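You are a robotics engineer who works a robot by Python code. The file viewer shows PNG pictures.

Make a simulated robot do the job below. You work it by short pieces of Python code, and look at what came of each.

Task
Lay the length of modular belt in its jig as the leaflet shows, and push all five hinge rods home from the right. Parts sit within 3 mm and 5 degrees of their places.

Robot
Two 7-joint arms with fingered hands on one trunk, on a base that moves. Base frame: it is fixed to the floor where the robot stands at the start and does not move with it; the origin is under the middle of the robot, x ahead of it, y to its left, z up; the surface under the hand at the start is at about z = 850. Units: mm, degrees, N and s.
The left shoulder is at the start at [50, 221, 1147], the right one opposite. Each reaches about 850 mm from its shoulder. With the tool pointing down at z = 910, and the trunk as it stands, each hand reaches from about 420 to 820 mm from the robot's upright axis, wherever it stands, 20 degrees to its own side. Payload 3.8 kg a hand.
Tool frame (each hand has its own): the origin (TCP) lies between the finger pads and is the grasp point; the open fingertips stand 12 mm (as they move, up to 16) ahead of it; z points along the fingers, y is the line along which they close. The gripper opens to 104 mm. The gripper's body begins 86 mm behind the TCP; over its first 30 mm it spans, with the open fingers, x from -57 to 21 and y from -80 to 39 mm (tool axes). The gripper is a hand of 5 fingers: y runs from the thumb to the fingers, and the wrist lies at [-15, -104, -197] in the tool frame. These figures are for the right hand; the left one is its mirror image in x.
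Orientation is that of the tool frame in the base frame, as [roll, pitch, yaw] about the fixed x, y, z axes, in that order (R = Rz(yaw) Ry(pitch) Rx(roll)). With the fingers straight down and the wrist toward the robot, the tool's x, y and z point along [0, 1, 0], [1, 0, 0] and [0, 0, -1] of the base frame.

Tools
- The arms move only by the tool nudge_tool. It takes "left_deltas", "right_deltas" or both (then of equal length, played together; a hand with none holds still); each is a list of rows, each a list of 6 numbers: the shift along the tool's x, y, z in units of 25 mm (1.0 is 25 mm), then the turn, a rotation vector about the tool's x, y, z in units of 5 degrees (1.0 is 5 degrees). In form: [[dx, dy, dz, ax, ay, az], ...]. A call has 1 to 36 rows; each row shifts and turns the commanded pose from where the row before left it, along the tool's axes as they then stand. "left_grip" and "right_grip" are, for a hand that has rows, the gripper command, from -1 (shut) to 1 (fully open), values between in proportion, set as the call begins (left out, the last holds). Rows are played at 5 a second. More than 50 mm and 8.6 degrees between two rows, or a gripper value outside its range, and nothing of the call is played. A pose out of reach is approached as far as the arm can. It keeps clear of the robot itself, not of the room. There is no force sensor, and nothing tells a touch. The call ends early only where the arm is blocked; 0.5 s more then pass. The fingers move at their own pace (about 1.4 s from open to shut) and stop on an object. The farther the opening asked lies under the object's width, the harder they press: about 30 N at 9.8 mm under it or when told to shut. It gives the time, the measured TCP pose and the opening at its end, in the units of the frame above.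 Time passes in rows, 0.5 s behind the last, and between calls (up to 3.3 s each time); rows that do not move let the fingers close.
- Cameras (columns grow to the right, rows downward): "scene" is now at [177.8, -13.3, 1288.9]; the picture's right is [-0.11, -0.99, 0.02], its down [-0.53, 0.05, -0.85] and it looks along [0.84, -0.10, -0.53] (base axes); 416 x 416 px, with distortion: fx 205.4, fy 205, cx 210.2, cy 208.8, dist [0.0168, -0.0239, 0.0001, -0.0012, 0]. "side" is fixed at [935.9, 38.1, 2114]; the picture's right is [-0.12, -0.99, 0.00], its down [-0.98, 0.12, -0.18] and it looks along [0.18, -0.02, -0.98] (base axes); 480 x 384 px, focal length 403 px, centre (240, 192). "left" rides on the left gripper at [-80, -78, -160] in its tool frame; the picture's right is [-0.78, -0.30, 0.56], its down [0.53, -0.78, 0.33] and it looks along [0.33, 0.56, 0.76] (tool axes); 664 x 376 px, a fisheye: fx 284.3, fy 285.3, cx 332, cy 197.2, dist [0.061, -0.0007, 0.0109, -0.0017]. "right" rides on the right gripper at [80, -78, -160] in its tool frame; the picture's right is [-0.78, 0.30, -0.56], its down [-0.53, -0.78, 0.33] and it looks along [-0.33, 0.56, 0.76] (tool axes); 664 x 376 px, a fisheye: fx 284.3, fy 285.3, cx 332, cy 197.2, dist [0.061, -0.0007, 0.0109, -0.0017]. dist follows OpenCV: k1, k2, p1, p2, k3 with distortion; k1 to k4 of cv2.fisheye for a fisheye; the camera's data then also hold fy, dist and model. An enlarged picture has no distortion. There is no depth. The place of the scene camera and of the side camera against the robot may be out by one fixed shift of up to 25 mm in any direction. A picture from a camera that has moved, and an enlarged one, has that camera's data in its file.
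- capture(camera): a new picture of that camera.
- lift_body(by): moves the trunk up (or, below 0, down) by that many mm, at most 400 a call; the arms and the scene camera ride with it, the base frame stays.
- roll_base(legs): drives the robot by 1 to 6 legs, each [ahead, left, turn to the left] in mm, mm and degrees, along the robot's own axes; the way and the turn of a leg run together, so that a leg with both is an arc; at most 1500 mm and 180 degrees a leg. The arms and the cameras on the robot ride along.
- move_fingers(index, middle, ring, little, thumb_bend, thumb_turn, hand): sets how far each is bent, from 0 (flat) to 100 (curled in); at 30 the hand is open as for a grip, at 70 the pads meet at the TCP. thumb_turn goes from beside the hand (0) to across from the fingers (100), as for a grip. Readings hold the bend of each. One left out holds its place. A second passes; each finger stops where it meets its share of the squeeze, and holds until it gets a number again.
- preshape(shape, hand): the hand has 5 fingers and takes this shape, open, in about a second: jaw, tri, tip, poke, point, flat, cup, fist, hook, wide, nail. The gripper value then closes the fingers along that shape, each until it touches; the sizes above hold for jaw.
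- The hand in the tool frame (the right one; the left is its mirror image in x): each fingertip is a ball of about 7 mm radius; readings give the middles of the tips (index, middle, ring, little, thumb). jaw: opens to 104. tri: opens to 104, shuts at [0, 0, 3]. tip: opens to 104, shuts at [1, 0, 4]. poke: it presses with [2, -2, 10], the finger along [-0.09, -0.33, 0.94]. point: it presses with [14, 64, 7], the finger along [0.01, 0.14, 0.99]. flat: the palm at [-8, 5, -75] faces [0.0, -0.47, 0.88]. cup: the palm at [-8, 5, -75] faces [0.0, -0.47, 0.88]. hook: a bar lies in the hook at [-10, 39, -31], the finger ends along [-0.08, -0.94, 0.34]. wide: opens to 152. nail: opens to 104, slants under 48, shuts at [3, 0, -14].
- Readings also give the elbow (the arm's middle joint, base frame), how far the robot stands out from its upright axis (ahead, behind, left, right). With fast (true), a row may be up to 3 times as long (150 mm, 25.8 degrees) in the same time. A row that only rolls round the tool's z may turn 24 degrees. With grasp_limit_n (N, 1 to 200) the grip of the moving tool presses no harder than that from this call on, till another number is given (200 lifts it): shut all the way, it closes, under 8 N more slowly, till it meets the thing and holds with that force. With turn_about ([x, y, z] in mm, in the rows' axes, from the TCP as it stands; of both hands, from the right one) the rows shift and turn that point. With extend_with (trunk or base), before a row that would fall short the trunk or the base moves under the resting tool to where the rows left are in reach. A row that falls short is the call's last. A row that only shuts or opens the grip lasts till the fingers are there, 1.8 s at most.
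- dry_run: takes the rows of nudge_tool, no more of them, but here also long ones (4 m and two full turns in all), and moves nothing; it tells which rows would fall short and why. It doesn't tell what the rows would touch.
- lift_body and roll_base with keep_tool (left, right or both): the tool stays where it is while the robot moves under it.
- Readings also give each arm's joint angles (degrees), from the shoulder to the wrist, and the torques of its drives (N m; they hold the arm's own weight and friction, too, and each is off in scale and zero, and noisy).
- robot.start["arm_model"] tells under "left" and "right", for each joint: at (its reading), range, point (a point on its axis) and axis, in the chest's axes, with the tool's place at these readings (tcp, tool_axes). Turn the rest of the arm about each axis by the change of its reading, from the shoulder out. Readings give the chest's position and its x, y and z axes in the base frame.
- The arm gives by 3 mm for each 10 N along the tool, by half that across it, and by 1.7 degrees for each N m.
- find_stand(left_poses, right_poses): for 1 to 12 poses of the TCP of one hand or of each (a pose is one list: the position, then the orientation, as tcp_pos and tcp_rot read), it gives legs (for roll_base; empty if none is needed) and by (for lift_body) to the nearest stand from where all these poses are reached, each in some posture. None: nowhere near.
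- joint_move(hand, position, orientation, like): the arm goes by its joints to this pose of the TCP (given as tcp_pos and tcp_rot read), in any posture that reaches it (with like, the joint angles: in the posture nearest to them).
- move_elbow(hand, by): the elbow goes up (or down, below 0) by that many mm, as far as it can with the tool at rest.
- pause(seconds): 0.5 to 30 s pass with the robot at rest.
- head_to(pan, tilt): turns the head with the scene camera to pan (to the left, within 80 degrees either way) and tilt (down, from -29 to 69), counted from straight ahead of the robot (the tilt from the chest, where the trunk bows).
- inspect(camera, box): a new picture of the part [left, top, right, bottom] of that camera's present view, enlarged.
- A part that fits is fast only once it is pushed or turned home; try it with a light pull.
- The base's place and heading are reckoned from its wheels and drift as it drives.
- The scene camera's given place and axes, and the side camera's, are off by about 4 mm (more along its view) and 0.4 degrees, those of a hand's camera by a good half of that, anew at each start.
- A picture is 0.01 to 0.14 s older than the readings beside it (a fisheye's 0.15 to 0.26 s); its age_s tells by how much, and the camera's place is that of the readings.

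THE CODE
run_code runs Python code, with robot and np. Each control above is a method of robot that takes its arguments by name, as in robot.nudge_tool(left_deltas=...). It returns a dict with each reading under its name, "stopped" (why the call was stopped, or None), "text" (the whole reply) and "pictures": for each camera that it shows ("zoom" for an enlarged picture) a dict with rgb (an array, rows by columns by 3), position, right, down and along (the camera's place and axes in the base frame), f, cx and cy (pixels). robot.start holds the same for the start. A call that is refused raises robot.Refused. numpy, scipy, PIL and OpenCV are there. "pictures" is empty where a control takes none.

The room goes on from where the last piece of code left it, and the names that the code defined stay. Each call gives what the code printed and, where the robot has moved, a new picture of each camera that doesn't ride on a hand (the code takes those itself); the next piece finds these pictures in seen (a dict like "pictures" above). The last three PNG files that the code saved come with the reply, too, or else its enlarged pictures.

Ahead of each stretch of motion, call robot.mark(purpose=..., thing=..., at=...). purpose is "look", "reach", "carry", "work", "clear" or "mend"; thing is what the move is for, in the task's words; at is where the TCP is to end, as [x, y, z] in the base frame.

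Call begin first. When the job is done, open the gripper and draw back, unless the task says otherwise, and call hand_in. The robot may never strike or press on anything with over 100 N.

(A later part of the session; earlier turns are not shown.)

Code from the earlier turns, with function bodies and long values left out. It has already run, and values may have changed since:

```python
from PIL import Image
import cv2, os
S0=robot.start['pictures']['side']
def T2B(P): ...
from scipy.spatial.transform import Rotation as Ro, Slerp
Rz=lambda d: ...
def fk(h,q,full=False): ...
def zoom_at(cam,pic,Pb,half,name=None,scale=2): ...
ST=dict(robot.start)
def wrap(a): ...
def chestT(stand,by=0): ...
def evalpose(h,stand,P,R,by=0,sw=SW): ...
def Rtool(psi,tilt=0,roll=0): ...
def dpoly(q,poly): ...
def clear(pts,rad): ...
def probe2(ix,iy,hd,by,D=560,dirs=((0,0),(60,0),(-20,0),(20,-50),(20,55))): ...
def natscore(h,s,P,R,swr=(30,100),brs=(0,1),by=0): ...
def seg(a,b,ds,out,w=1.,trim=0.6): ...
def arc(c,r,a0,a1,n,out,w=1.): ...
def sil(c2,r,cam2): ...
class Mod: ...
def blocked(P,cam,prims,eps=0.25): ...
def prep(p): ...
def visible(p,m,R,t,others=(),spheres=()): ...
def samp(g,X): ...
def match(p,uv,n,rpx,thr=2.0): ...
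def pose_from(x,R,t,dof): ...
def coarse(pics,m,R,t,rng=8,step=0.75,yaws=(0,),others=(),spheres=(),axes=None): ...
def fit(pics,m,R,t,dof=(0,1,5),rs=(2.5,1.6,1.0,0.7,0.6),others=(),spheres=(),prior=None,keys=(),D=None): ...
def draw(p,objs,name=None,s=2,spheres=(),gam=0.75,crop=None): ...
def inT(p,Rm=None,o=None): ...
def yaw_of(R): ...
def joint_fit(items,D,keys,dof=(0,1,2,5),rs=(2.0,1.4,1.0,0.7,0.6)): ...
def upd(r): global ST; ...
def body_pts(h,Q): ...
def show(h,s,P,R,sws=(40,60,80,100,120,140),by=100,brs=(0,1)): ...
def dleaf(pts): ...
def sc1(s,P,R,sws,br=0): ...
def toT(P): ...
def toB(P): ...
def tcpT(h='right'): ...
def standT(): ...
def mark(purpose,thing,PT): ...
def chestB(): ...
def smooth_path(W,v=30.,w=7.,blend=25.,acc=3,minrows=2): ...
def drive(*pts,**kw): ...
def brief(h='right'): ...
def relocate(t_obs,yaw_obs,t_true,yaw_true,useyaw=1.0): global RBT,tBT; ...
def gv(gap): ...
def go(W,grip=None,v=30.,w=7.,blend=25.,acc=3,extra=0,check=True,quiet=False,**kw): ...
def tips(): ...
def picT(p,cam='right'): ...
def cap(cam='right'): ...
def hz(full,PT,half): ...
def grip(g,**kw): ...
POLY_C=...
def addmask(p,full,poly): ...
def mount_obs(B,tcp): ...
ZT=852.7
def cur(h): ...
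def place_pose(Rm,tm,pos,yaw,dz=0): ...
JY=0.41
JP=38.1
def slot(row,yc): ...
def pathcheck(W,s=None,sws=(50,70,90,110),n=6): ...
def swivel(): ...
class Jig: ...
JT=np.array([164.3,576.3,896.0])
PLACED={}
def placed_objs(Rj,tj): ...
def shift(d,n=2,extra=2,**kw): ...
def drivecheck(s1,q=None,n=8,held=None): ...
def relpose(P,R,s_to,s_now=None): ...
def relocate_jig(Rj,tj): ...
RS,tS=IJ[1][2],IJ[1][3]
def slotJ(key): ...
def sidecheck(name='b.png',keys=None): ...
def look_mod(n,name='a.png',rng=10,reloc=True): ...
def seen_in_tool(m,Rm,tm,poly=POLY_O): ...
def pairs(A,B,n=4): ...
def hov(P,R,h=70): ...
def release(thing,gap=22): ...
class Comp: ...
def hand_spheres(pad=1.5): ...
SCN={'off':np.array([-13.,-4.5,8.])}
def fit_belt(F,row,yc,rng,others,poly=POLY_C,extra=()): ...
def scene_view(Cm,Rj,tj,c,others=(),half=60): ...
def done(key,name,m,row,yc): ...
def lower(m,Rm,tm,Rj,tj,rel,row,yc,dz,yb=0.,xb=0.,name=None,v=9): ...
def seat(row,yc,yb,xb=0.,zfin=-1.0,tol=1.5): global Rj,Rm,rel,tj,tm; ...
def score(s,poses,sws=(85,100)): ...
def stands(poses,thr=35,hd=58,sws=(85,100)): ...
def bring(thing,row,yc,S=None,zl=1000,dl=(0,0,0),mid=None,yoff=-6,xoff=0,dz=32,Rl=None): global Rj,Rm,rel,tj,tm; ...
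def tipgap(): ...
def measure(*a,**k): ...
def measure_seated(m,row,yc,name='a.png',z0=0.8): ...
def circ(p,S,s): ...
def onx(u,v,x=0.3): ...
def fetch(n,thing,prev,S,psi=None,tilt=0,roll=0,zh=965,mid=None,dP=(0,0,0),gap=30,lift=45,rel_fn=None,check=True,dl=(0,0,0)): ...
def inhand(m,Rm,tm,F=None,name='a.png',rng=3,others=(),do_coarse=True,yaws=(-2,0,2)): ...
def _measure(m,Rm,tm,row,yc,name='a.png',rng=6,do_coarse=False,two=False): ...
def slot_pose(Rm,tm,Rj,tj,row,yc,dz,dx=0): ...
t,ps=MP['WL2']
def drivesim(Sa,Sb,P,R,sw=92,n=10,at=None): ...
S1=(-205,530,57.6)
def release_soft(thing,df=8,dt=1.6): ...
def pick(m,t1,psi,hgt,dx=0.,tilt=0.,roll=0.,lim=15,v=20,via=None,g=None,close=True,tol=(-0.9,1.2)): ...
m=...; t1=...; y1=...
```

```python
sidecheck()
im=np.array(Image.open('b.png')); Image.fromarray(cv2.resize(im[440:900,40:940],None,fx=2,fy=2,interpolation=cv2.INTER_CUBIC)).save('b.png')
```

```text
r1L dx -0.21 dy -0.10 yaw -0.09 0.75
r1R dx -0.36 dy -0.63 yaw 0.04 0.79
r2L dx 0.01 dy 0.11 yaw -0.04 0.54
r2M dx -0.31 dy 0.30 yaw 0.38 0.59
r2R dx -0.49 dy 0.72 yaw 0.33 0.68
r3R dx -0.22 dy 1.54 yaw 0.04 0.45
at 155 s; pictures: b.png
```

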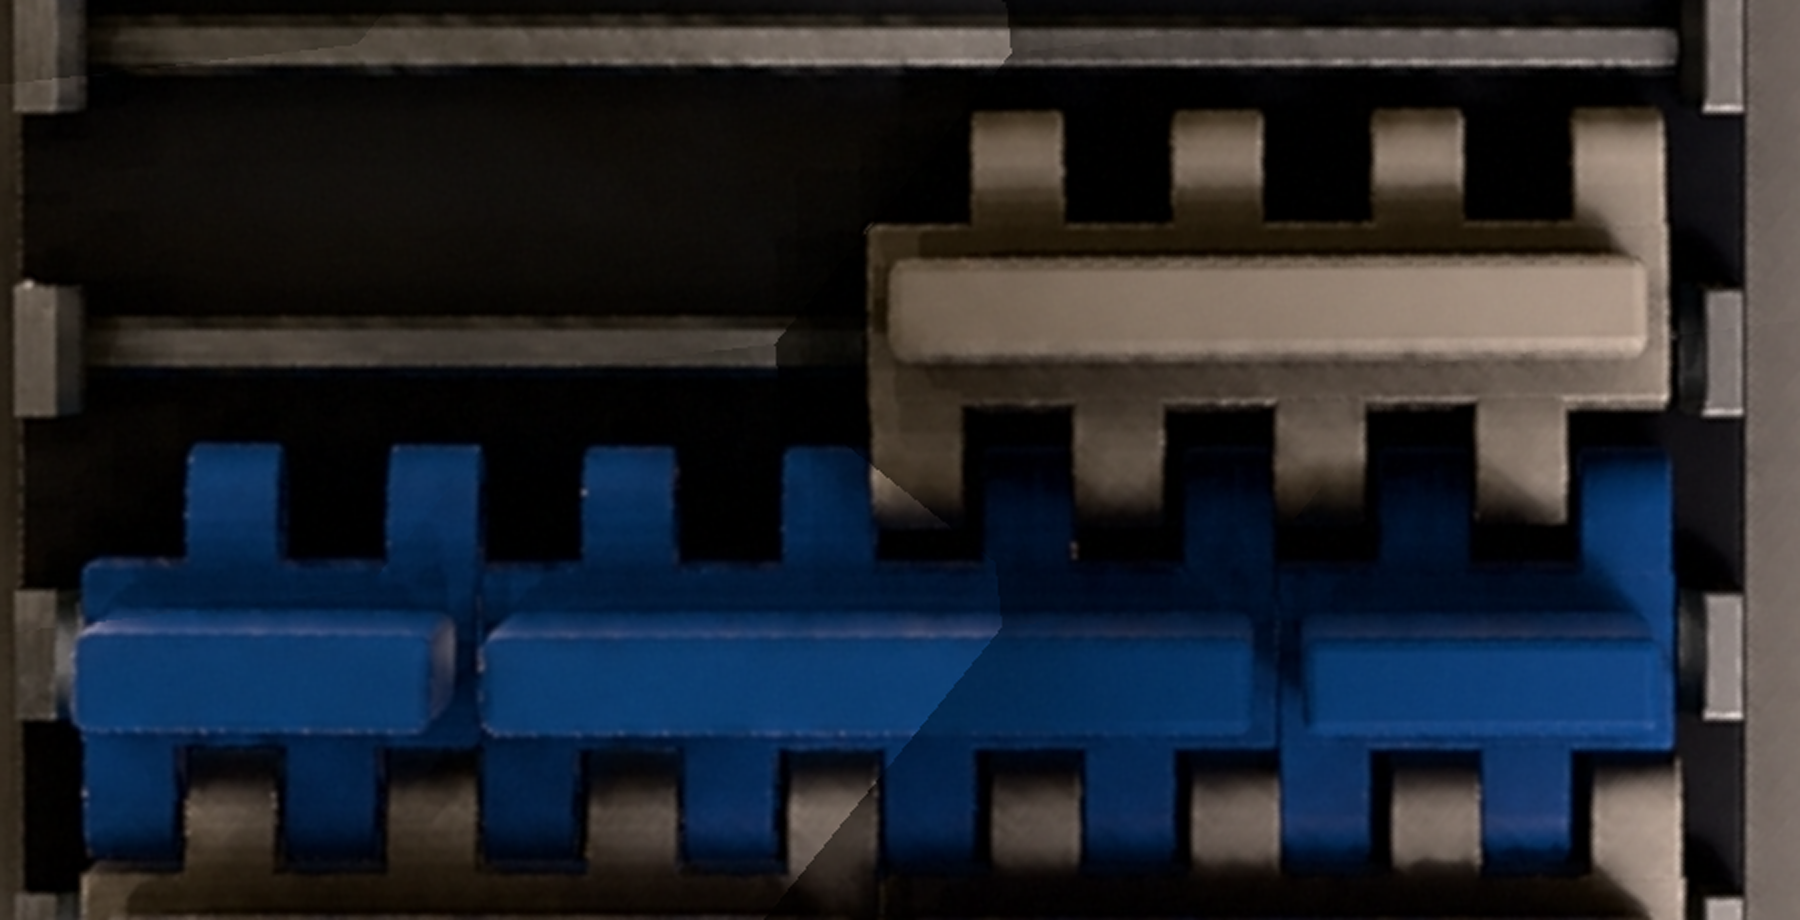

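```python
def sidepics(xs=(95,165,235),ys=(520,630)):
    "overhead zooms, expressed in the jig frame"
    out=[]
    for x in xs:
        for y in ys:
            p=dict(inT(zoom_at('side',S0,T2B([x,y,915]),32))); p['position']=RS.T@(p['position']-tS)
            for k in ('right','down','along'): p[k]=RS.T@p[k]
            out.append(p)
    return out
def scenepics(cs,skip=(),half=60,others=(),rng=7):
    "head camera zooms round jig-frame points cs, expressed in the jig frame"
    Cm=Comp([v for k,v in PLACED.items() if k not in skip]); Rj,tj=Rz(JY),JT.copy(); Fs=cap('scene'); o=SCN['off']; sph=[(q+o,r) for q,r in hand_spheres()]
    oth=[(a,Rj@b,Rj@t+tj+o) for a,b,t in others]
    ps=[hz(Fs,Rj@np.array(q,float)+tj+o,half) for q in list(cs)+[(-85,-70,0),(-85,60,0),(50,-80,0)]]
    Ra,ta=coarse(ps,Cm,Rj,tj+o,rng=rng,step=.8,others=oth,spheres=sph); Ra,ta,info=fit(ps,Cm,Ra,ta,dof=range(6),rs=(3,2,1.2,.8,.6),others=oth,spheres=sph); print('scene-jig',(ta-tj).round(1),info); out=[]
    for p in ps[:len(cs)]:
        q=dict(p); q['position']=Ra.T@(q['position']-ta)
        for k in ('right','down','along'): q[k]=Ra.T@q[k]
        out.append(q)
    return out
mm=PLACED['r3R'][0]; Cm=Comp([v for k,v in PLACED.items() if k!='r3R']); oth=[(Cm,np.eye(3),np.zeros(3))]
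sp=sidepics((165,),(520,)); sc=scenepics([(-15,-50,15)],skip=['r3R'],others=[(mm,np.eye(3),np.array([-14,-49,2.]))])
R1,t2=coarse(sp,mm,np.eye(3),np.array([-14,-48.5,0.6]),rng=4,step=.5,others=oth)
R1,t2,info=fit(sp+sc,mm,R1,t2,dof=range(6),rs=(3,2,1.4,1,.7,.6),others=oth); print(t2-[-19.05,-50,0],Ro.from_matrix(R1).as_euler('ZYX',degrees=True).round(1),info)
a=draw(sp[0],oth+[(mm,R1,t2)],None,900/sp[0]['rgb'].shape[0],gam=.6); b=draw(sc[0],oth+[(mm,R1,t2)],None,900/416,gam=.6)
Image.fromarray(np.concatenate([a[:898],b[:898]],1)).save('a.png'); print(sp[0]['position'],sc[0]['position'])
```

```text
scene-jig [-10.7  -5.1   8.6] {'n': 2620, 'used': 2410, 'med': 0.168, 'inl': 0.71}
[3.58 1.34 3.36] [ 0.2  7.3 -0.2] {'n': 718, 'used': 704, 'med': 0.189, 'inl': 0.71}
[  40.14  -50.19 1214.93] [-268.39   25.26  458.17]
at 155 s; pictures: none, as the robot has not moved
```

View a.png

```text
The path a.png is not an absolute path, it should start with `/`. Maybe you meant /a.png?
```

```python
Image.fromarray(np.concatenate([a[:898],b[:898]],1)).save('c.png')
Fs=cap('scene'); p=hz(Fs,slot(3,-50)+[0,0,12]+np.array([-10.7,-5.1,8.6]),60); im=(255*(p['rgb']/255.)**.6).astype(np.uint8); Image.fromarray(cv2.resize(im,None,fx=3,fy=3,interpolation=cv2.INTER_CUBIC)).save('d.png')
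```

```text
at 155 s; pictures: d.png
```

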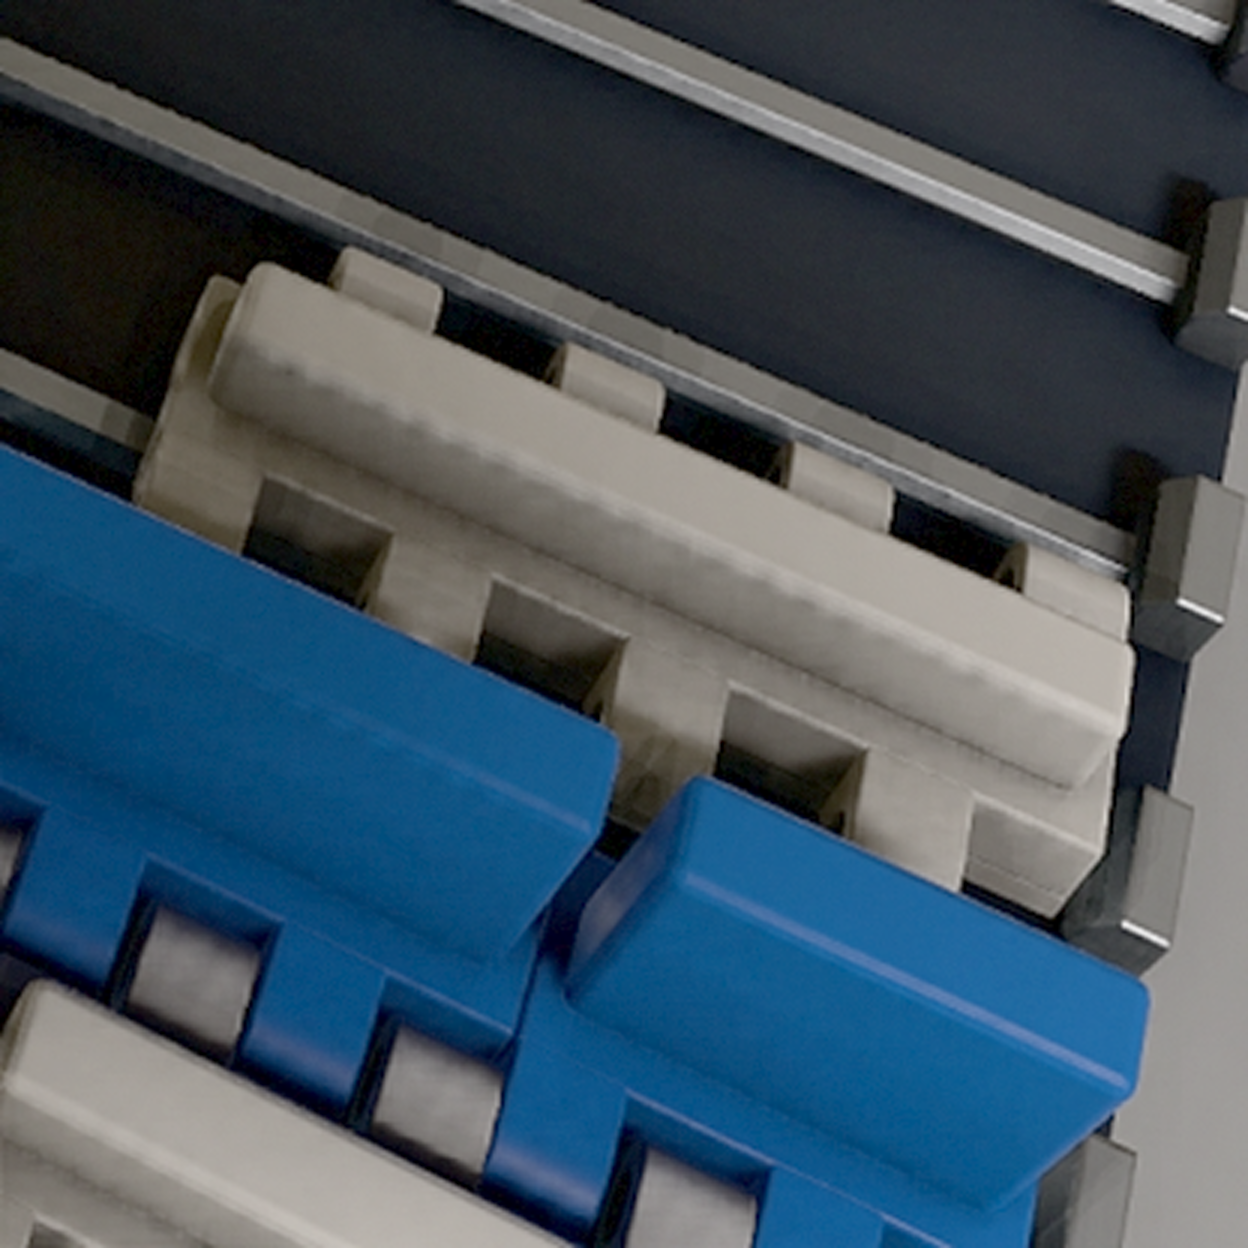

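```python
PLACED['r3R']=(mm,R1,t2.copy())
Rm,tm=pick(m,t1,y1,26.6,tilt=1,g=gv(29),v=24,via=[(np.array([t1[0]+2,t1[1]-5,965]),Rtool(y1,1))])
Rm,tm,p=inhand(m,Rm,tm)
S2=(-375,455,57.6)
P,R=tcpT()
for dP in ([5,-28,135],[0,-60,110],[-10,-100,100]):
    drivesim(standT(),S2,P+dP,R,at=standT())
print(score(S2,hov(slot(3,50)+[0,0,26],Rtool(0,1),60)),score(S2,hov(slot(4,-50)+[0,0,44],Rtool(0,1),60)))
```

```text
t 157.2 tcpT [485.4 816.4 881.7] ypr [51.9  1.3 -0.2] gap 30.3 q [67.0, 55.6, -78.8, 62.2, 70.5, -39.7, 18.7] elbT [ 273.  458. 1174.]
grasp error (across, along, up) [ 0.8 -0.3  3.1] kinematic 2.4 yaw -0.1 {'n': 257, 'used': 253, 'med': 0.105, 'inl': 0.95}
t 158.0 tcpT [484.9 815.1 879.3] ypr [51.8  1.2 -0.2] gap 30.3 q [66.7, 55.7, -78.8, 62.4, 70.3, -39.5, 18.9] elbT [ 272.  457. 1173.]
gap 9.3 [[7.8, 8.2, 4.2], [-8.9, 8.1, 3.6]] [0.0, -14.2, 2.4] [70.0, 69.0, 97.0, 98.0, 64.0, 100.0] t 159.5
in hand: t [-0.02 -3.29 28.24] rot(world-ish ypr) [ 1.69 -1.18 -0.05] {'n': 276, 'used': 259, 'med': 0.094, 'inl': 0.92}
[ 90.  67. -92.  77.  79. -50.  20.] [(79, 69), (67, 85), (56, 102), (48, 118), (41, 134), (37, 151), (37, 167), (27, 184), (17, 200), (6, 217), (-7, 233)]
[ 82.  73. -88.  82.  76. -48.  20.] [(61, 74), (47, 90), (34, 107), (24, 123), (16, 140), (12, 156), (15, 172), (24, 189), (28, 205), (22, 222), (17, 238)]
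[ 71.  81. -78.  90.  74. -47.  20.] [(48, 84), (34, 100), (23, 117), (17, 133), (16, 150), (22, 166), (33, 182), (46, 199), (52, 215), (49, 232), (40, 248)]
44.895281016169015 27.696340650014406
at 160 s; pictures: scene, side, a.png
```

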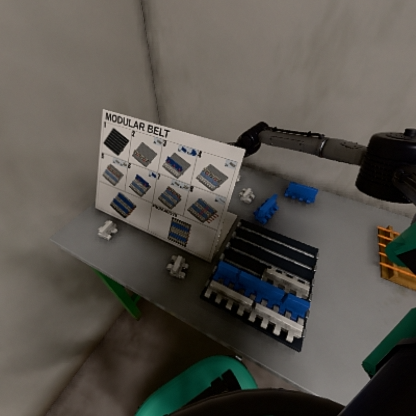

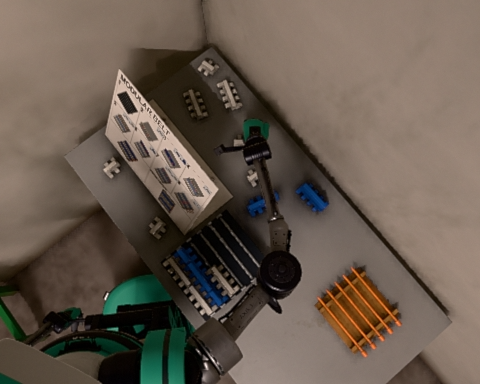

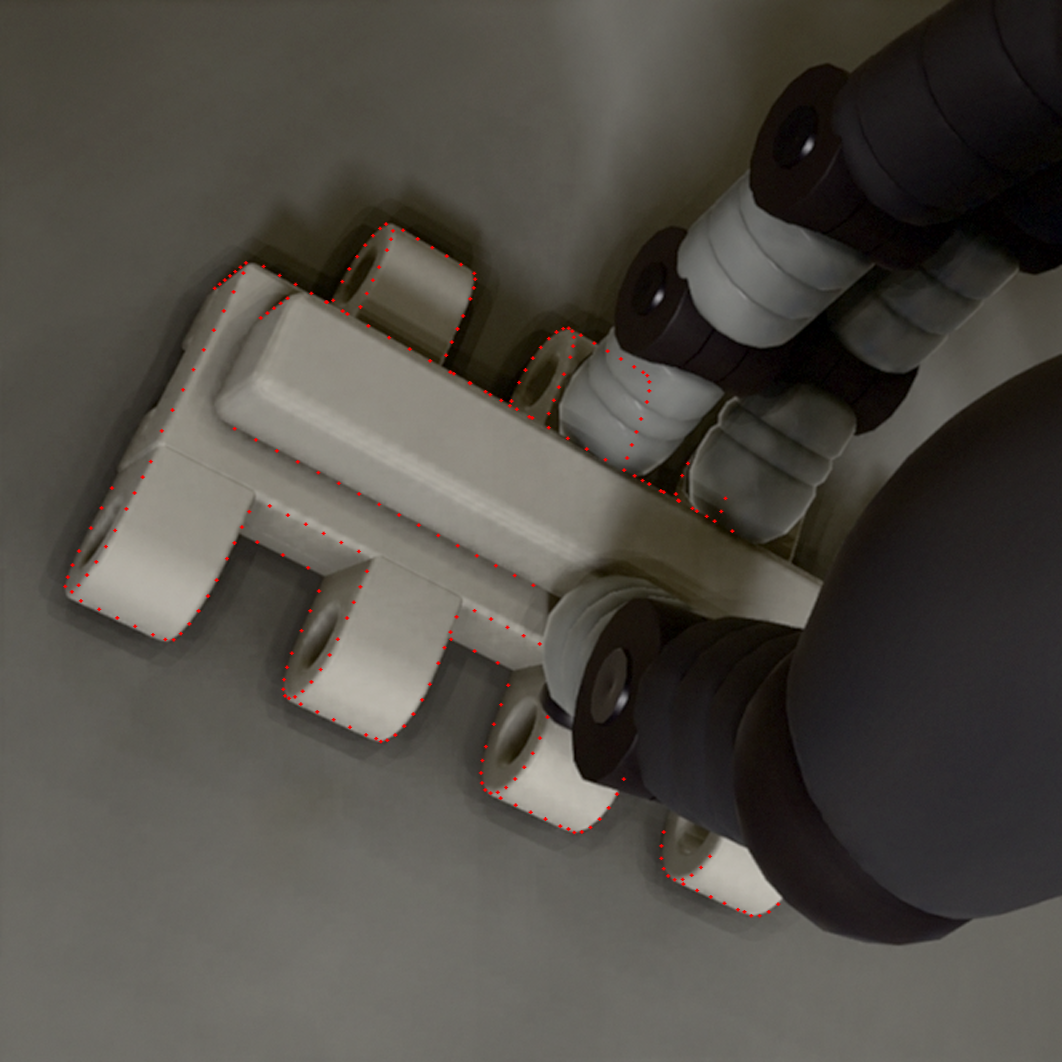

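```python
for S in ((-400,410,57.6),(-390,420,57.6),(-380,400,57.6),(-400,390,57.6)):
    print(S,round(score(S,hov(slot(3,50)+[0,0,26],Rtool(0,1),60))),round(score(S,hov(slot(4,-50)+[0,0,44],Rtool(0,1),40))))
S2=(-400,400,57.6)
Ph,Rh=relpose(slot(4,-50)+[45,10,80],Rtool(12,1),S2); print(Ph)
W=[(P,R),(P+[0,-5,70],R),(np.array([485,735,985]),Rtool(40,1)),(Ph,Rh)]
pathcheck(W,sws=(80,95,105),n=4)
drivesim(standT(),S2,Ph,Rh,at=standT())
```

```text
(-400, 410, 57.6) 49 54
(-390, 420, 57.6) 47 47
(-380, 400, 57.6) 44 49
(-400, 390, 57.6) 49 61
[418.32 664.9  976.  ]
[485. 814. 897.] sw80 jm 63 lf 38 | sw95 jm 59 lf 39 | sw105 jm 42 lf 39 wall 80 [ 74.  58. -88.  65.  74. -39.  21.]
[485. 813. 914.] sw80 jm 65 lf 37 | sw95 jm 58 lf 39 | sw105 jm 40 lf 40 wall 80 [ 76.  59. -89.  67.  74. -40.  22.]
[485. 811. 932.] sw80 jm 66 lf 39 | sw95 jm 56 lf 42 | sw105 jm 38 lf 44 wall 80 [ 79.  60. -91.  69.  75. -42.  22.]
[485. 810. 949.] sw80 jm 64 lf 45 | sw95 jm 55 lf 48 | sw105 jm 36 lf 48 wall 80 [ 82.  61. -92.  71.  76. -43.  22.]
[485. 791. 958.] sw80 jm 62 lf 46 | sw95 jm 54 lf 47 | sw105 jm 33 lf 48 wall 80 [ 83.  65. -93.  76.  73. -45.  27.]
[485. 773. 967.] sw80 jm 60 lf 49 | sw95 jm 54 lf 48 | sw105 jm 30 lf 48 wall 81 [ 84.  69. -93.  80.  70. -46.  32.]
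[485. 754. 976.] sw80 jm 58 lf 51 | sw95 jm 53 lf 50 | sw105 jm 25 lf 50 wall 82 [ 86.  73. -94.  84.  69. -48.  36.]
[485. 735. 985.] sw80 jm 56 lf 55 | sw95 jm 51 lf 55 | sw105 jm 19 lf 55 wall 83 [ 89.  76. -96.  88.  67. -50.  39.]
[468. 717. 983.] sw80 jm 49 lf 39 | sw95 jm 49 lf 40 | sw105 jm 11 lf 42 wall 102 [ 89.  80. -97.  95.  60. -54.  52.]
[452. 700. 980.] sw80 jm 42 lf 30 | sw95 jm 42 lf 34 | sw105 jm 2 lf 34 wall 122 [ 89.  83. -97. 102.  55. -59.  63.]
[435. 682. 978.] sw80 jm 36 lf 23 | sw95 jm 36 lf 23 | sw105 jm -8 lf 23 wall 142 [ 88.  85. -98. 108.  51. -64.  73.]
[418. 665. 976.] sw80 jm 31 lf 14 | sw95 jm 31 lf 14 | sw105 jm -18 lf 14 wall 162 [ 88.  87. -99. 113.  48. -70.  82.]
[ 44.  86. -52. 113.  47. -72.  81.] [(14, 144), (4, 163), (-1, 182), (9, 201), (28, 220), (49, 239), (70, 258), (78, 277), (81, 296), (88, 315), (98, 334)]
at 160 s; pictures: none, as the robot has not moved
```

```python
for Ph,psi in (((430,620,965),28),((425,615,965),18),((440,625,965),35)):
    Ph=np.array(Ph,float); Rh=Rtool(psi,1)
    drivesim(standT(),S2,Ph,Rh,at=standT())
Ph=np.array([432,618,965.]); Rh=Rtool(25,1)
W=[(P,R),(P+[0,-3,60],R),(np.array([485,725,970]),Rtool(43,1)),(Ph,Rh)]
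pathcheck(W[1:],sws=(80,95,105),n=4)
```

```text
[-69.  80.  58. 114.  51. -56.  57.] [(34, 132), (40, 151), (52, 170), (67, 189), (85, 207), (103, 226), (120, 245), (123, 264), (129, 283), (137, 302), (148, 321)]
[-67.  81.  56. 116.  47. -63.  70.] [(25, 139), (28, 158), (39, 177), (54, 196), (71, 215), (90, 234), (110, 253), (126, 272), (131, 291), (140, 310), (150, 328)]
[-66.  81.  57. 110.  57. -51.  46.] [(44, 120), (49, 139), (60, 158), (74, 177), (91, 196), (108, 215), (121, 234), (123, 253), (129, 272), (136, 291), (146, 310)]
[485. 790. 947.] sw80 jm 63 lf 44 | sw95 jm 56 lf 45 | sw105 jm 35 lf 46 wall 80 [ 81.  65. -91.  75.  73. -44.  26.]
[485. 769. 955.] sw80 jm 62 lf 48 | sw95 jm 56 lf 47 | sw105 jm 31 lf 46 wall 81 [ 81.  69. -91.  80.  71. -45.  29.]
[485. 747. 962.] sw80 jm 60 lf 50 | sw95 jm 56 lf 50 | sw105 jm 27 lf 50 wall 81 [ 82.  74. -91.  84.  69. -46.  32.]
[485. 725. 970.] sw80 jm 56 lf 53 | sw95 jm 55 lf 53 | sw105 jm 20 lf 53 wall 82 [ 83.  78. -92.  88.  68. -47.  35.]
[472. 698. 969.] sw80 jm 49 lf 41 | sw95 jm 49 lf 41 | sw105 jm 5 lf 41 wall 97 [ 78.  83. -88.  95.  63. -49.  43.]
[458. 672. 968.] sw80 jm 42 lf 31 | sw95 jm 42 lf 31 | sw105 jm -21 lf 31 wall 112 [ 53.  88. -64. 102.  58. -51.  50.]
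[445. 645. 966.] sw80 jm 36 lf 28 | sw95 jm -5 lf 28 | sw105 jm -104 lf 28 wall 127 [-71.  87.  60. 108.  54. -54.  57.]
[432. 618. 965.] sw80 jm 30 lf 33 | sw95 jm -17 lf 33 | sw105 jm -76 lf 33 wall 142 [-83.  82.  71. 114.  51. -56.  63.]
at 160 s; pictures: none, as the robot has not moved
```

```python
S2=(-400,385,57.6); print(round(score(S2,hov(slot(3,50)+[0,0,26],Rtool(0,1),60))),round(score(S2,hov(slot(4,-50)+[0,0,44],Rtool(0,1),40))))
for Ph,psi in (((492,750,1010),48),((492,730,1000),45),((492,720,970),45),((490,700,950),45),((495,745,1015),40)):
    print(Ph,psi,end=' '); drivesim(standT(),S2,np.array(Ph,float),Rtool(psi,1),at=standT())
```

```text
49 62
(492, 750, 1010) 48 [ 88.  74. -91.  83.  75. -50.  24.] [(78, 67), (64, 86), (51, 104), (42, 123), (37, 142), (41, 161), (52, 180), (60, 199), (53, 218), (49, 237), (51, 256)]
(492, 730, 1000) 45 [ 84.  77. -88.  86.  72. -50.  28.] [(72, 67), (57, 86), (43, 105), (35, 124), (34, 142), (41, 161), (54, 180), (72, 199), (68, 218), (67, 237), (70, 256)]
(492, 720, 970) 45 [ 72.  78. -79.  86.  70. -47.  29.] [(60, 67), (42, 86), (26, 105), (18, 124), (21, 142), (33, 161), (50, 180), (70, 199), (86, 218), (84, 237), (86, 256)]
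(490, 700, 950) 45 [ 57.  80. -66.  88.  68. -45.  28.] [(55, 69), (39, 88), (28, 107), (27, 126), (36, 145), (50, 163), (66, 182), (85, 201), (104, 220), (105, 239), (107, 258)]
(495, 745, 1015) 40 [ 90.  74. -93.  85.  69. -54.  36.] [(78, 64), (70, 83), (57, 102), (48, 121), (40, 140), (41, 159), (49, 178), (63, 197), (57, 216), (52, 235), (53, 254)]
at 160 s; pictures: none, as the robot has not moved
```

```python
RH=[]; PB=0.
Pp,Rp=place_pose(Rm,tm,slot(3,-47)+[49,0,0],JY,23)
mark('carry','long white module for row 3',Pp)
P,R=tcpT()
go([(P+[0,0,45],R),(np.array([490,790,980.]),Rtool(49,1)),(np.array([493,742,1012.]),Rtool(45,1))],v=33,w=7.5)
assert drivecheck(S2)>25
drive(S2)
go([(Pp+[20,8,30],Rp),(Pp,Rp)],v=33,w=7.5,blend=20,extra=3)
Rm,tm,Rj,tj,rel=measure(m,Rm,tm,3,-50,rng=8,do_coarse=True,two=True)
```

```text
t 161.5 tcpT [ 491.5  740.2 1010.6] ypr [45.2  1.   0.2] gap 7.6 q [75.9, 75.6, -75.6, 85.1, 70.8, -54.4, 27.0] elbT [ 274.  370. 1230.]
drive clearance (leaflet, wall): [(84, 65), (67, 89), (54, 113), (46, 136), (50, 160), (64, 184), (59, 207), (54, 231), (57, 255)]
drive [[-222.0, 84.0, 0.0]] -> [-402.4  381.7   58.3] t 164.0
t 166.6 tcpT [198.2 528.8 949.3] ypr [-1.1  1.1 -0.3] gap 6.7 q [66.8, 80.3, -79.0, 113.0, 43.9, -82.0, 98.6] elbT [  75.  197. 1220.]
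in hand: t [ 0.56 -2.63 27.61] rot(world-ish ypr) [-0.04  1.38  0.2 ] {'n': 256, 'used': 246, 'med': 0.106, 'inl': 0.88}
  two views: moved [ 0.3  -0.18 -0.23] 0.76 {'n': 497, 'used': 487, 'med': 0.151, 'inl': 0.79}
jig [-1.85 -1.82  0.69] [ 0.34  0.08 -0.04] {'n': 3804, 'used': 3569, 'med': 0.27, 'inl': 0.57} 
  module-slot [51.65  4.43 24.8 ] ypr [-1.31  1.94 -0.35]
at 167 s; pictures: scene, side, a.png
```

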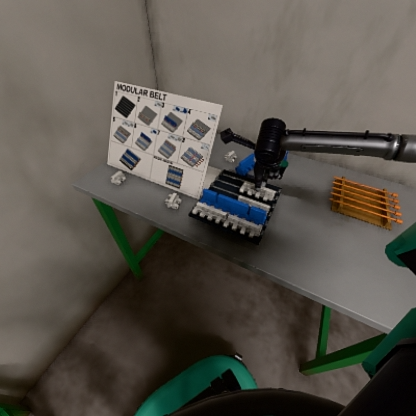

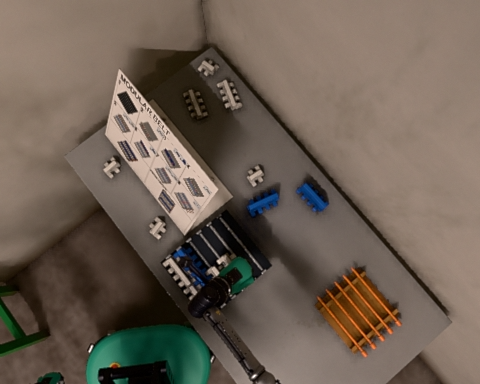

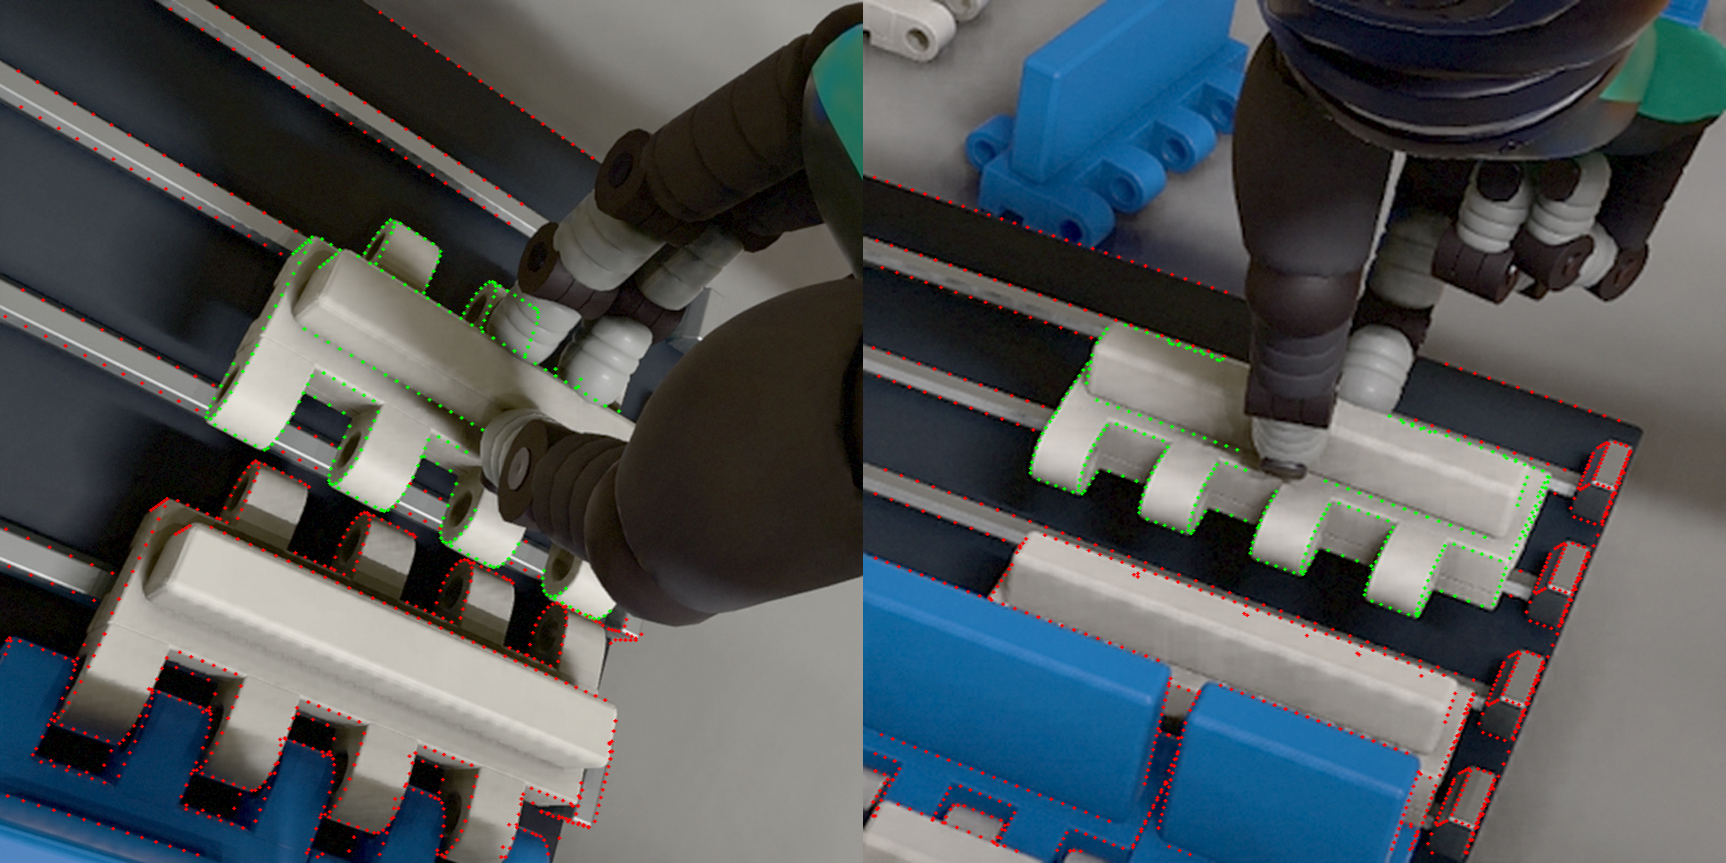

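```python
def refit_placed(key,held=None,name=None,poly=POLY_C,guess=None,rng=3,row=None):
    mm,Rr,tr=PLACED[key]; 
    if guess is not None: Rr,tr=guess
    keep=PLACED.pop(key); F=cap(); row=int(key[1]); yc=round(tr[1]/25)*25
    try:
        oth=([held] if held else [])
        Cm,Rj,tj,info=fit_belt(F,row,yc,4,oth+[(mm,Rz(JY)@Rr,JT+Rz(JY)@tr)],poly=poly)
    finally: PLACED[key]=keep
    p=addmask(hz(F,tj+Rj@(tr+[0,0,12]),62),F,poly); oth=oth+[(Cm,Rj,tj)]
    R1,t1=coarse([p],mm,Rj@Rr,tj+Rj@tr,rng=rng,step=.5,others=oth)
    R1,t1,inf=fit([p],mm,R1,t1,dof=range(6),rs=(2.5,1.8,1.2,.8,.6,.5),others=oth)
    Rr,tr=Rj.T@R1,Rj.T@(t1-tj); print(key,(tr-[(row-3.5)*JP,yc,0]).round(2),Ro.from_matrix(Rr).as_euler('ZYX',degrees=True).round(1),inf,'jig',(tj-JT).round(1),info['inl'])
    if name: draw(p,oth+[(mm,R1,t1)],name,1.6,gam=.6)
    return Rr,tr,inf,Rj,tj
P,R=tcpT(); held=(m,R@Rm,R@tm+P)
Rr,tr,inf,Rj,tj=refit_placed('r3R',held,'a.png')
print(Rj.T@(held[2]-tj)-[-19.05,-50,0])
```

```text
r3R [3.39 1.36 3.57] [ 0.3  7.6 -0.3] {'n': 416, 'used': 398, 'med': 0.127, 'inl': 0.86} jig [-1.8 -1.8  0.7] 0.53
[51.58  4.38 24.78]
at 167 s; pictures: a.png
```

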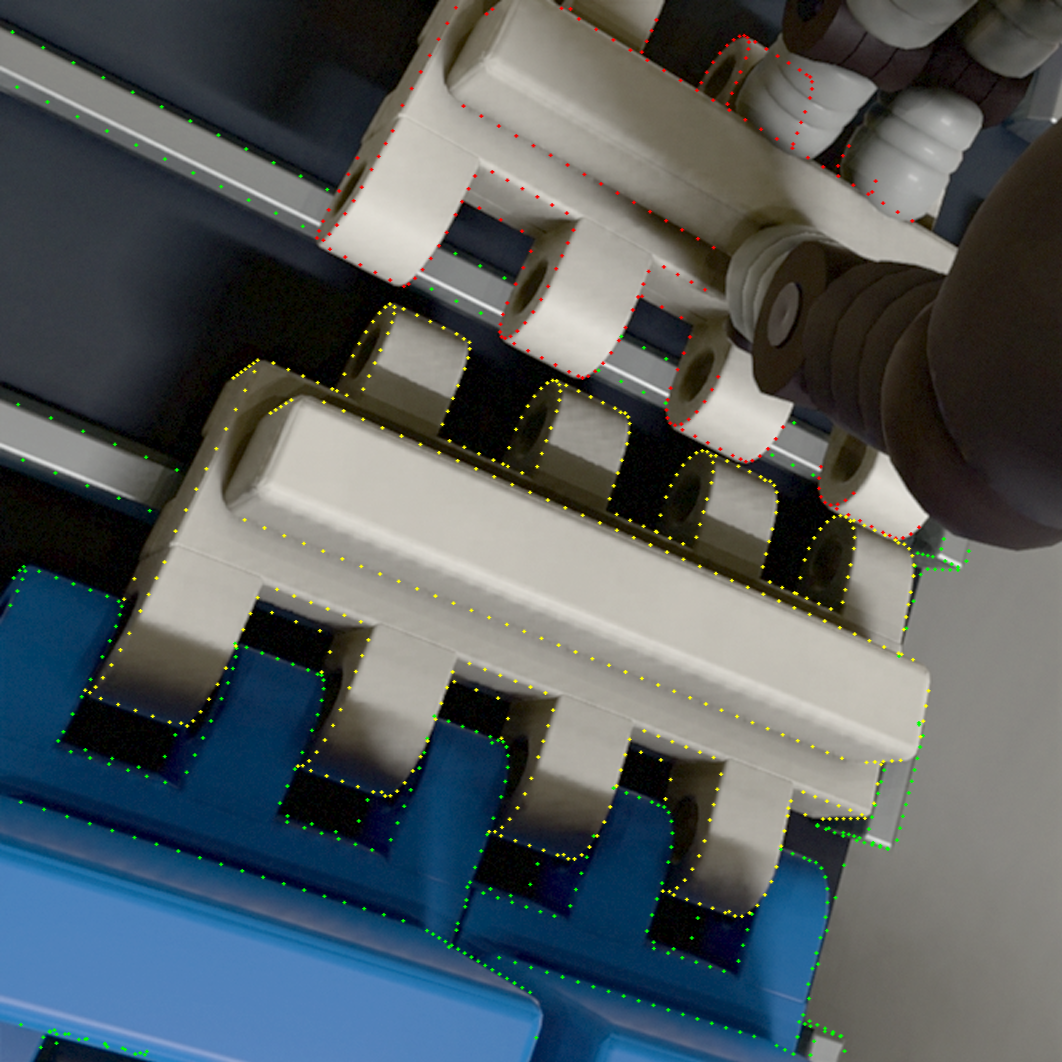

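```python
relocate_jig(Rj,tj); Rj2=Rz(0.5*(JY-yaw_of(Rj)))@Rj; tj2=np.array([JT[0],JT[1],tj[2]])
W=[slot_pose(Rm,tm,Rj2,tj2,3,-50+2.5,17.5,43),slot_pose(Rm,tm,Rj2,tj2,3,-50-1.0,17.5,33.3)]
mark('mend','long white module in row 3',W[-1][0])
go(W,v=4,blend=3,acc=1.6,extra=3)
F=cap(); Rm,tm,ph=inhand(m,Rm,tm,F,name=None); P,R=tcpT(); held=(m,R@Rm,R@tm+P)
Rr,tr,inf,Rj,tj=refit_placed('r3R',held,'a.png',guess=(np.eye(3),np.array([-19.05,-49.2,0.8])))
print(Rj.T@(held[2]-tj)-[-19.05,-50,0])
```

```text
t 168.7 tcpT [182.  524.6 940.4] ypr [-0.2 -0.9  0.2] gap 6.7 q [64.9, 81.7, -80.1, 118.0, 39.9, -82.5, 102.8] elbT [  74.  190. 1220.]
in hand: t [ 0.42 -2.51 27.74] rot(world-ish ypr) [-0.11  1.35 -0.  ] {'n': 258, 'used': 248, 'med': 0.118, 'inl': 0.87}
r3R [-0.96  1.79  1.67] [-0.   2.   0.5] {'n': 274, 'used': 249, 'med': 0.214, 'inl': 0.63} jig [ 1.  -0.1 -0.6] 0.62
[33.33 -1.17 17.35]
at 169 s; pictures: scene, side, a.png
```

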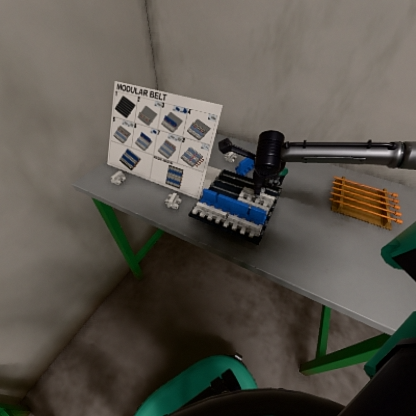

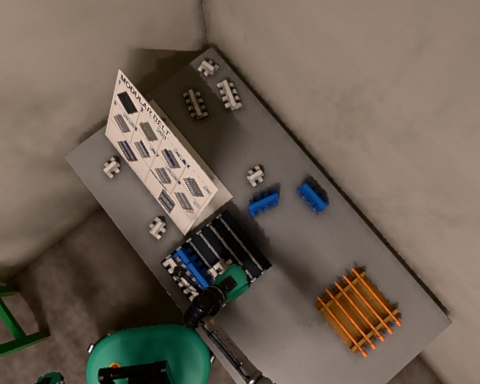

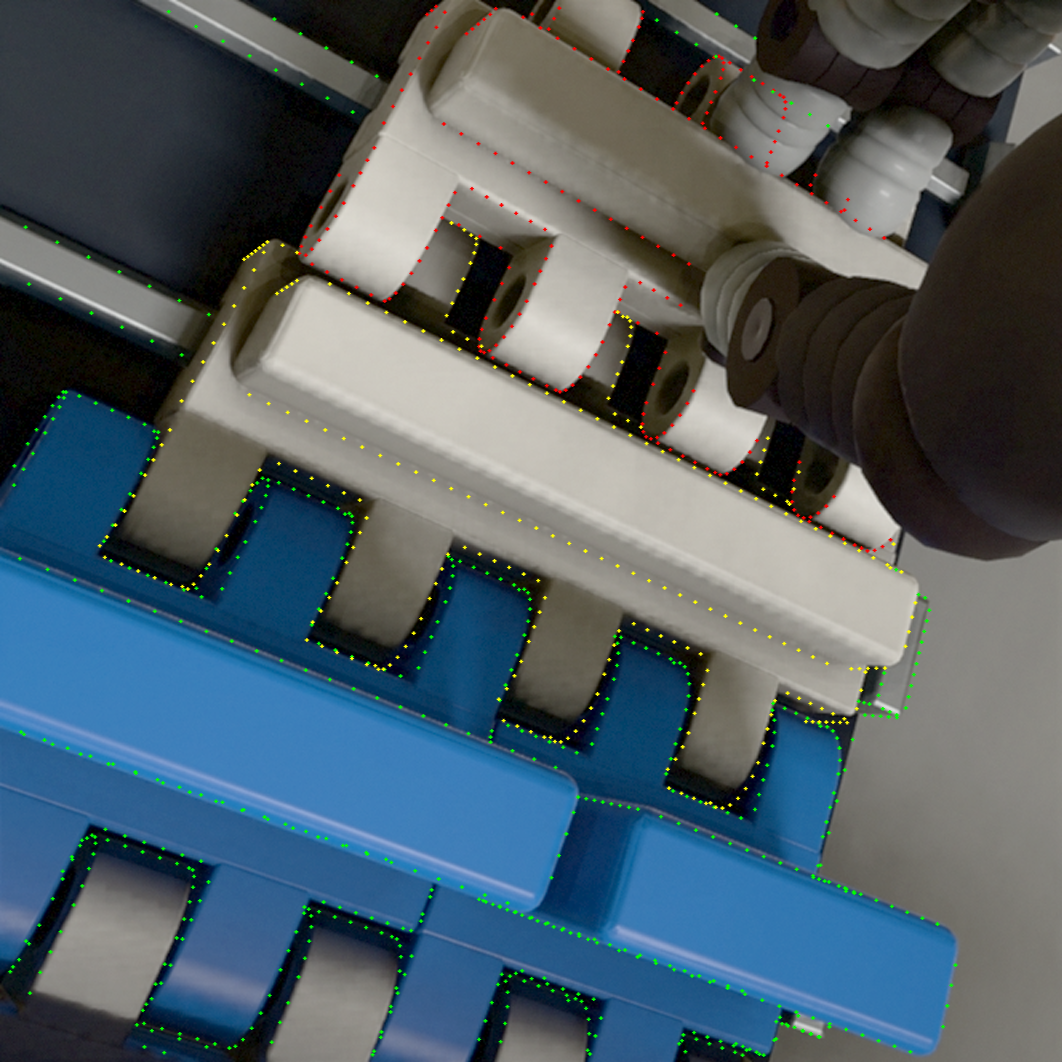

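```python
Rr,tr,inf,Rj,tj=refit_placed('r3R',held,None,guess=(np.eye(3),np.array([-18.9,-48.8,0.5])),rng=0.5)
PLACED['r3R']=(PLACED['r3R'][0],np.eye(3),np.array([tr[0],tr[1],0.6]))
if inf['inl']>0.68 and tr[2]<1.3:
    relocate_jig(Rj,tj); Rj2=Rz(0.5*(JY-yaw_of(Rj)))@Rj; tj2=np.array([JT[0],JT[1],tj[2]])
    W=[slot_pose(Rm,tm,Rj2,tj2,3,-42,24,40),slot_pose(Rm,tm,Rj2,tj2,3,52,25,38),slot_pose(Rm,tm,Rj2,tj2,3,52.4,17.5,12)]
    mark('carry','long white module for row 3',slot_pose(Rm,tm,Rj2,tj2,3,50,0,0)[0])
    go(W,v=22,blend=8,acc=2.5,extra=3)
    Rm,tm,Rj,tj,rel=measure(m,Rm,tm,3,50,rng=4,two=True)
```

```text
r3R [-0.97  1.79  1.63] [-0.   2.2  0.5] {'n': 277, 'used': 250, 'med': 0.183, 'inl': 0.62} jig [ 1.  -0.1 -0.6] 0.62
at 169 s; pictures: 1334_zoom.png, 1335_zoom.png, 1336_zoom.png
```

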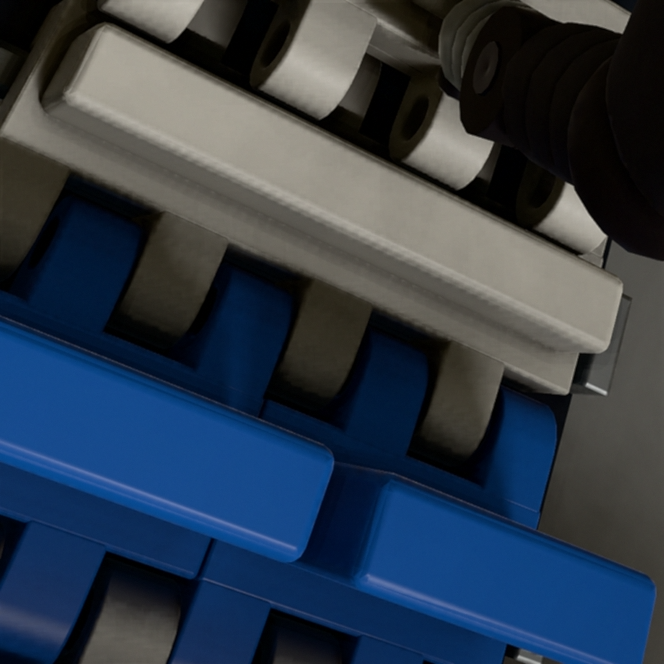

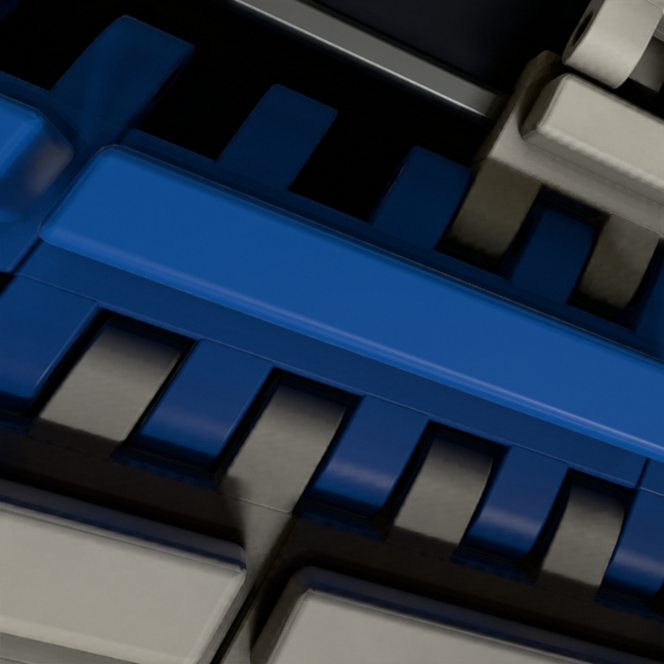

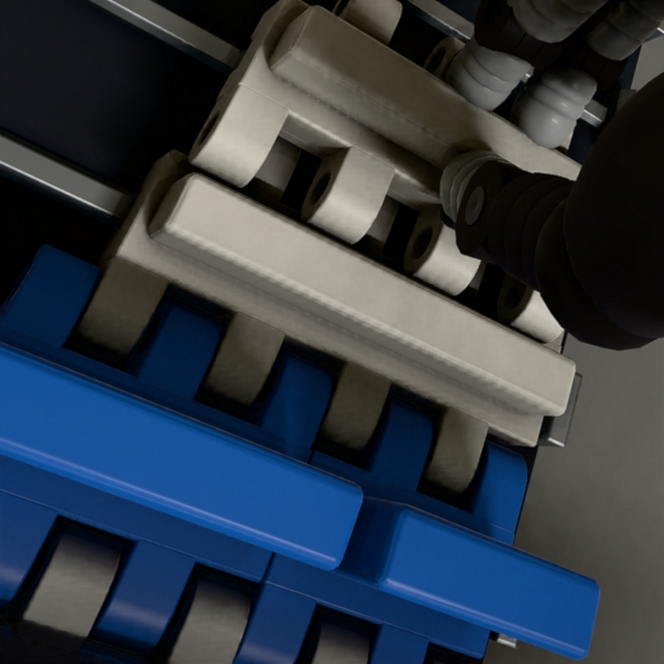

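```python
def toJ(p,Rj,tj):
    q=dict(p); q['position']=Rj.T@(q['position']-tj)
    for k in ('right','down','along'): q[k]=Rj.T@q[k]
    return q
mm=PLACED['r3R'][0]; Cm=Comp([v for k,v in PLACED.items() if k!='r3R']); hj=(m,Rj.T@held[1],Rj.T@(held[2]-tj)); oth=[(Cm,np.eye(3),np.zeros(3)),hj]
SCN['off']=SCN['off']
sc=scenepics([(-15,-50,15)],skip=['r3R'],others=[(mm,np.eye(3),np.array([-19,-49,.6])),hj])
F=cap(); ph=toJ(addmask(hz(F,slot(3,-50)+[0,0,12],62),F,POLY_C),Rj,tj); sph=[(Rj.T@(c-tj),r) for c,r in hand_spheres()]
for g in ([-19.0,-48.7,0.6],[-18.5,-48.7,0.3]):
    R1,t2,info=fit([ph]+sc,mm,np.eye(3),np.array(g),dof=range(6),rs=(.9,.7,.5,.5),others=oth,spheres=sph); print((t2-[-19.05,-50,0]).round(2),Ro.from_matrix(R1).as_euler('ZYX',degrees=True).round(1),info)
a=draw(ph,oth+[(mm,R1,t2)],None,900/664,gam=.6); b=draw(sc[0],oth+[(mm,R1,t2)],None,900/416,gam=.6,spheres=sph)
Image.fromarray(np.concatenate([a[:898],b[:898]],1)).save('c.png')
```

```text
scene-jig [-11.6  -4.2   7.2] {'n': 4198, 'used': 4136, 'med': 0.178, 'inl': 0.76}
[0.6  1.   0.38] [-0.1 -0.6 -0.4] {'n': 393, 'used': 349, 'med': 0.137, 'inl': 0.72}
[0.6  1.01 0.4 ] [-0.1 -0.6 -0.4] {'n': 393, 'used': 349, 'med': 0.133, 'inl': 0.73}
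at 169 s; pictures: c.png
```

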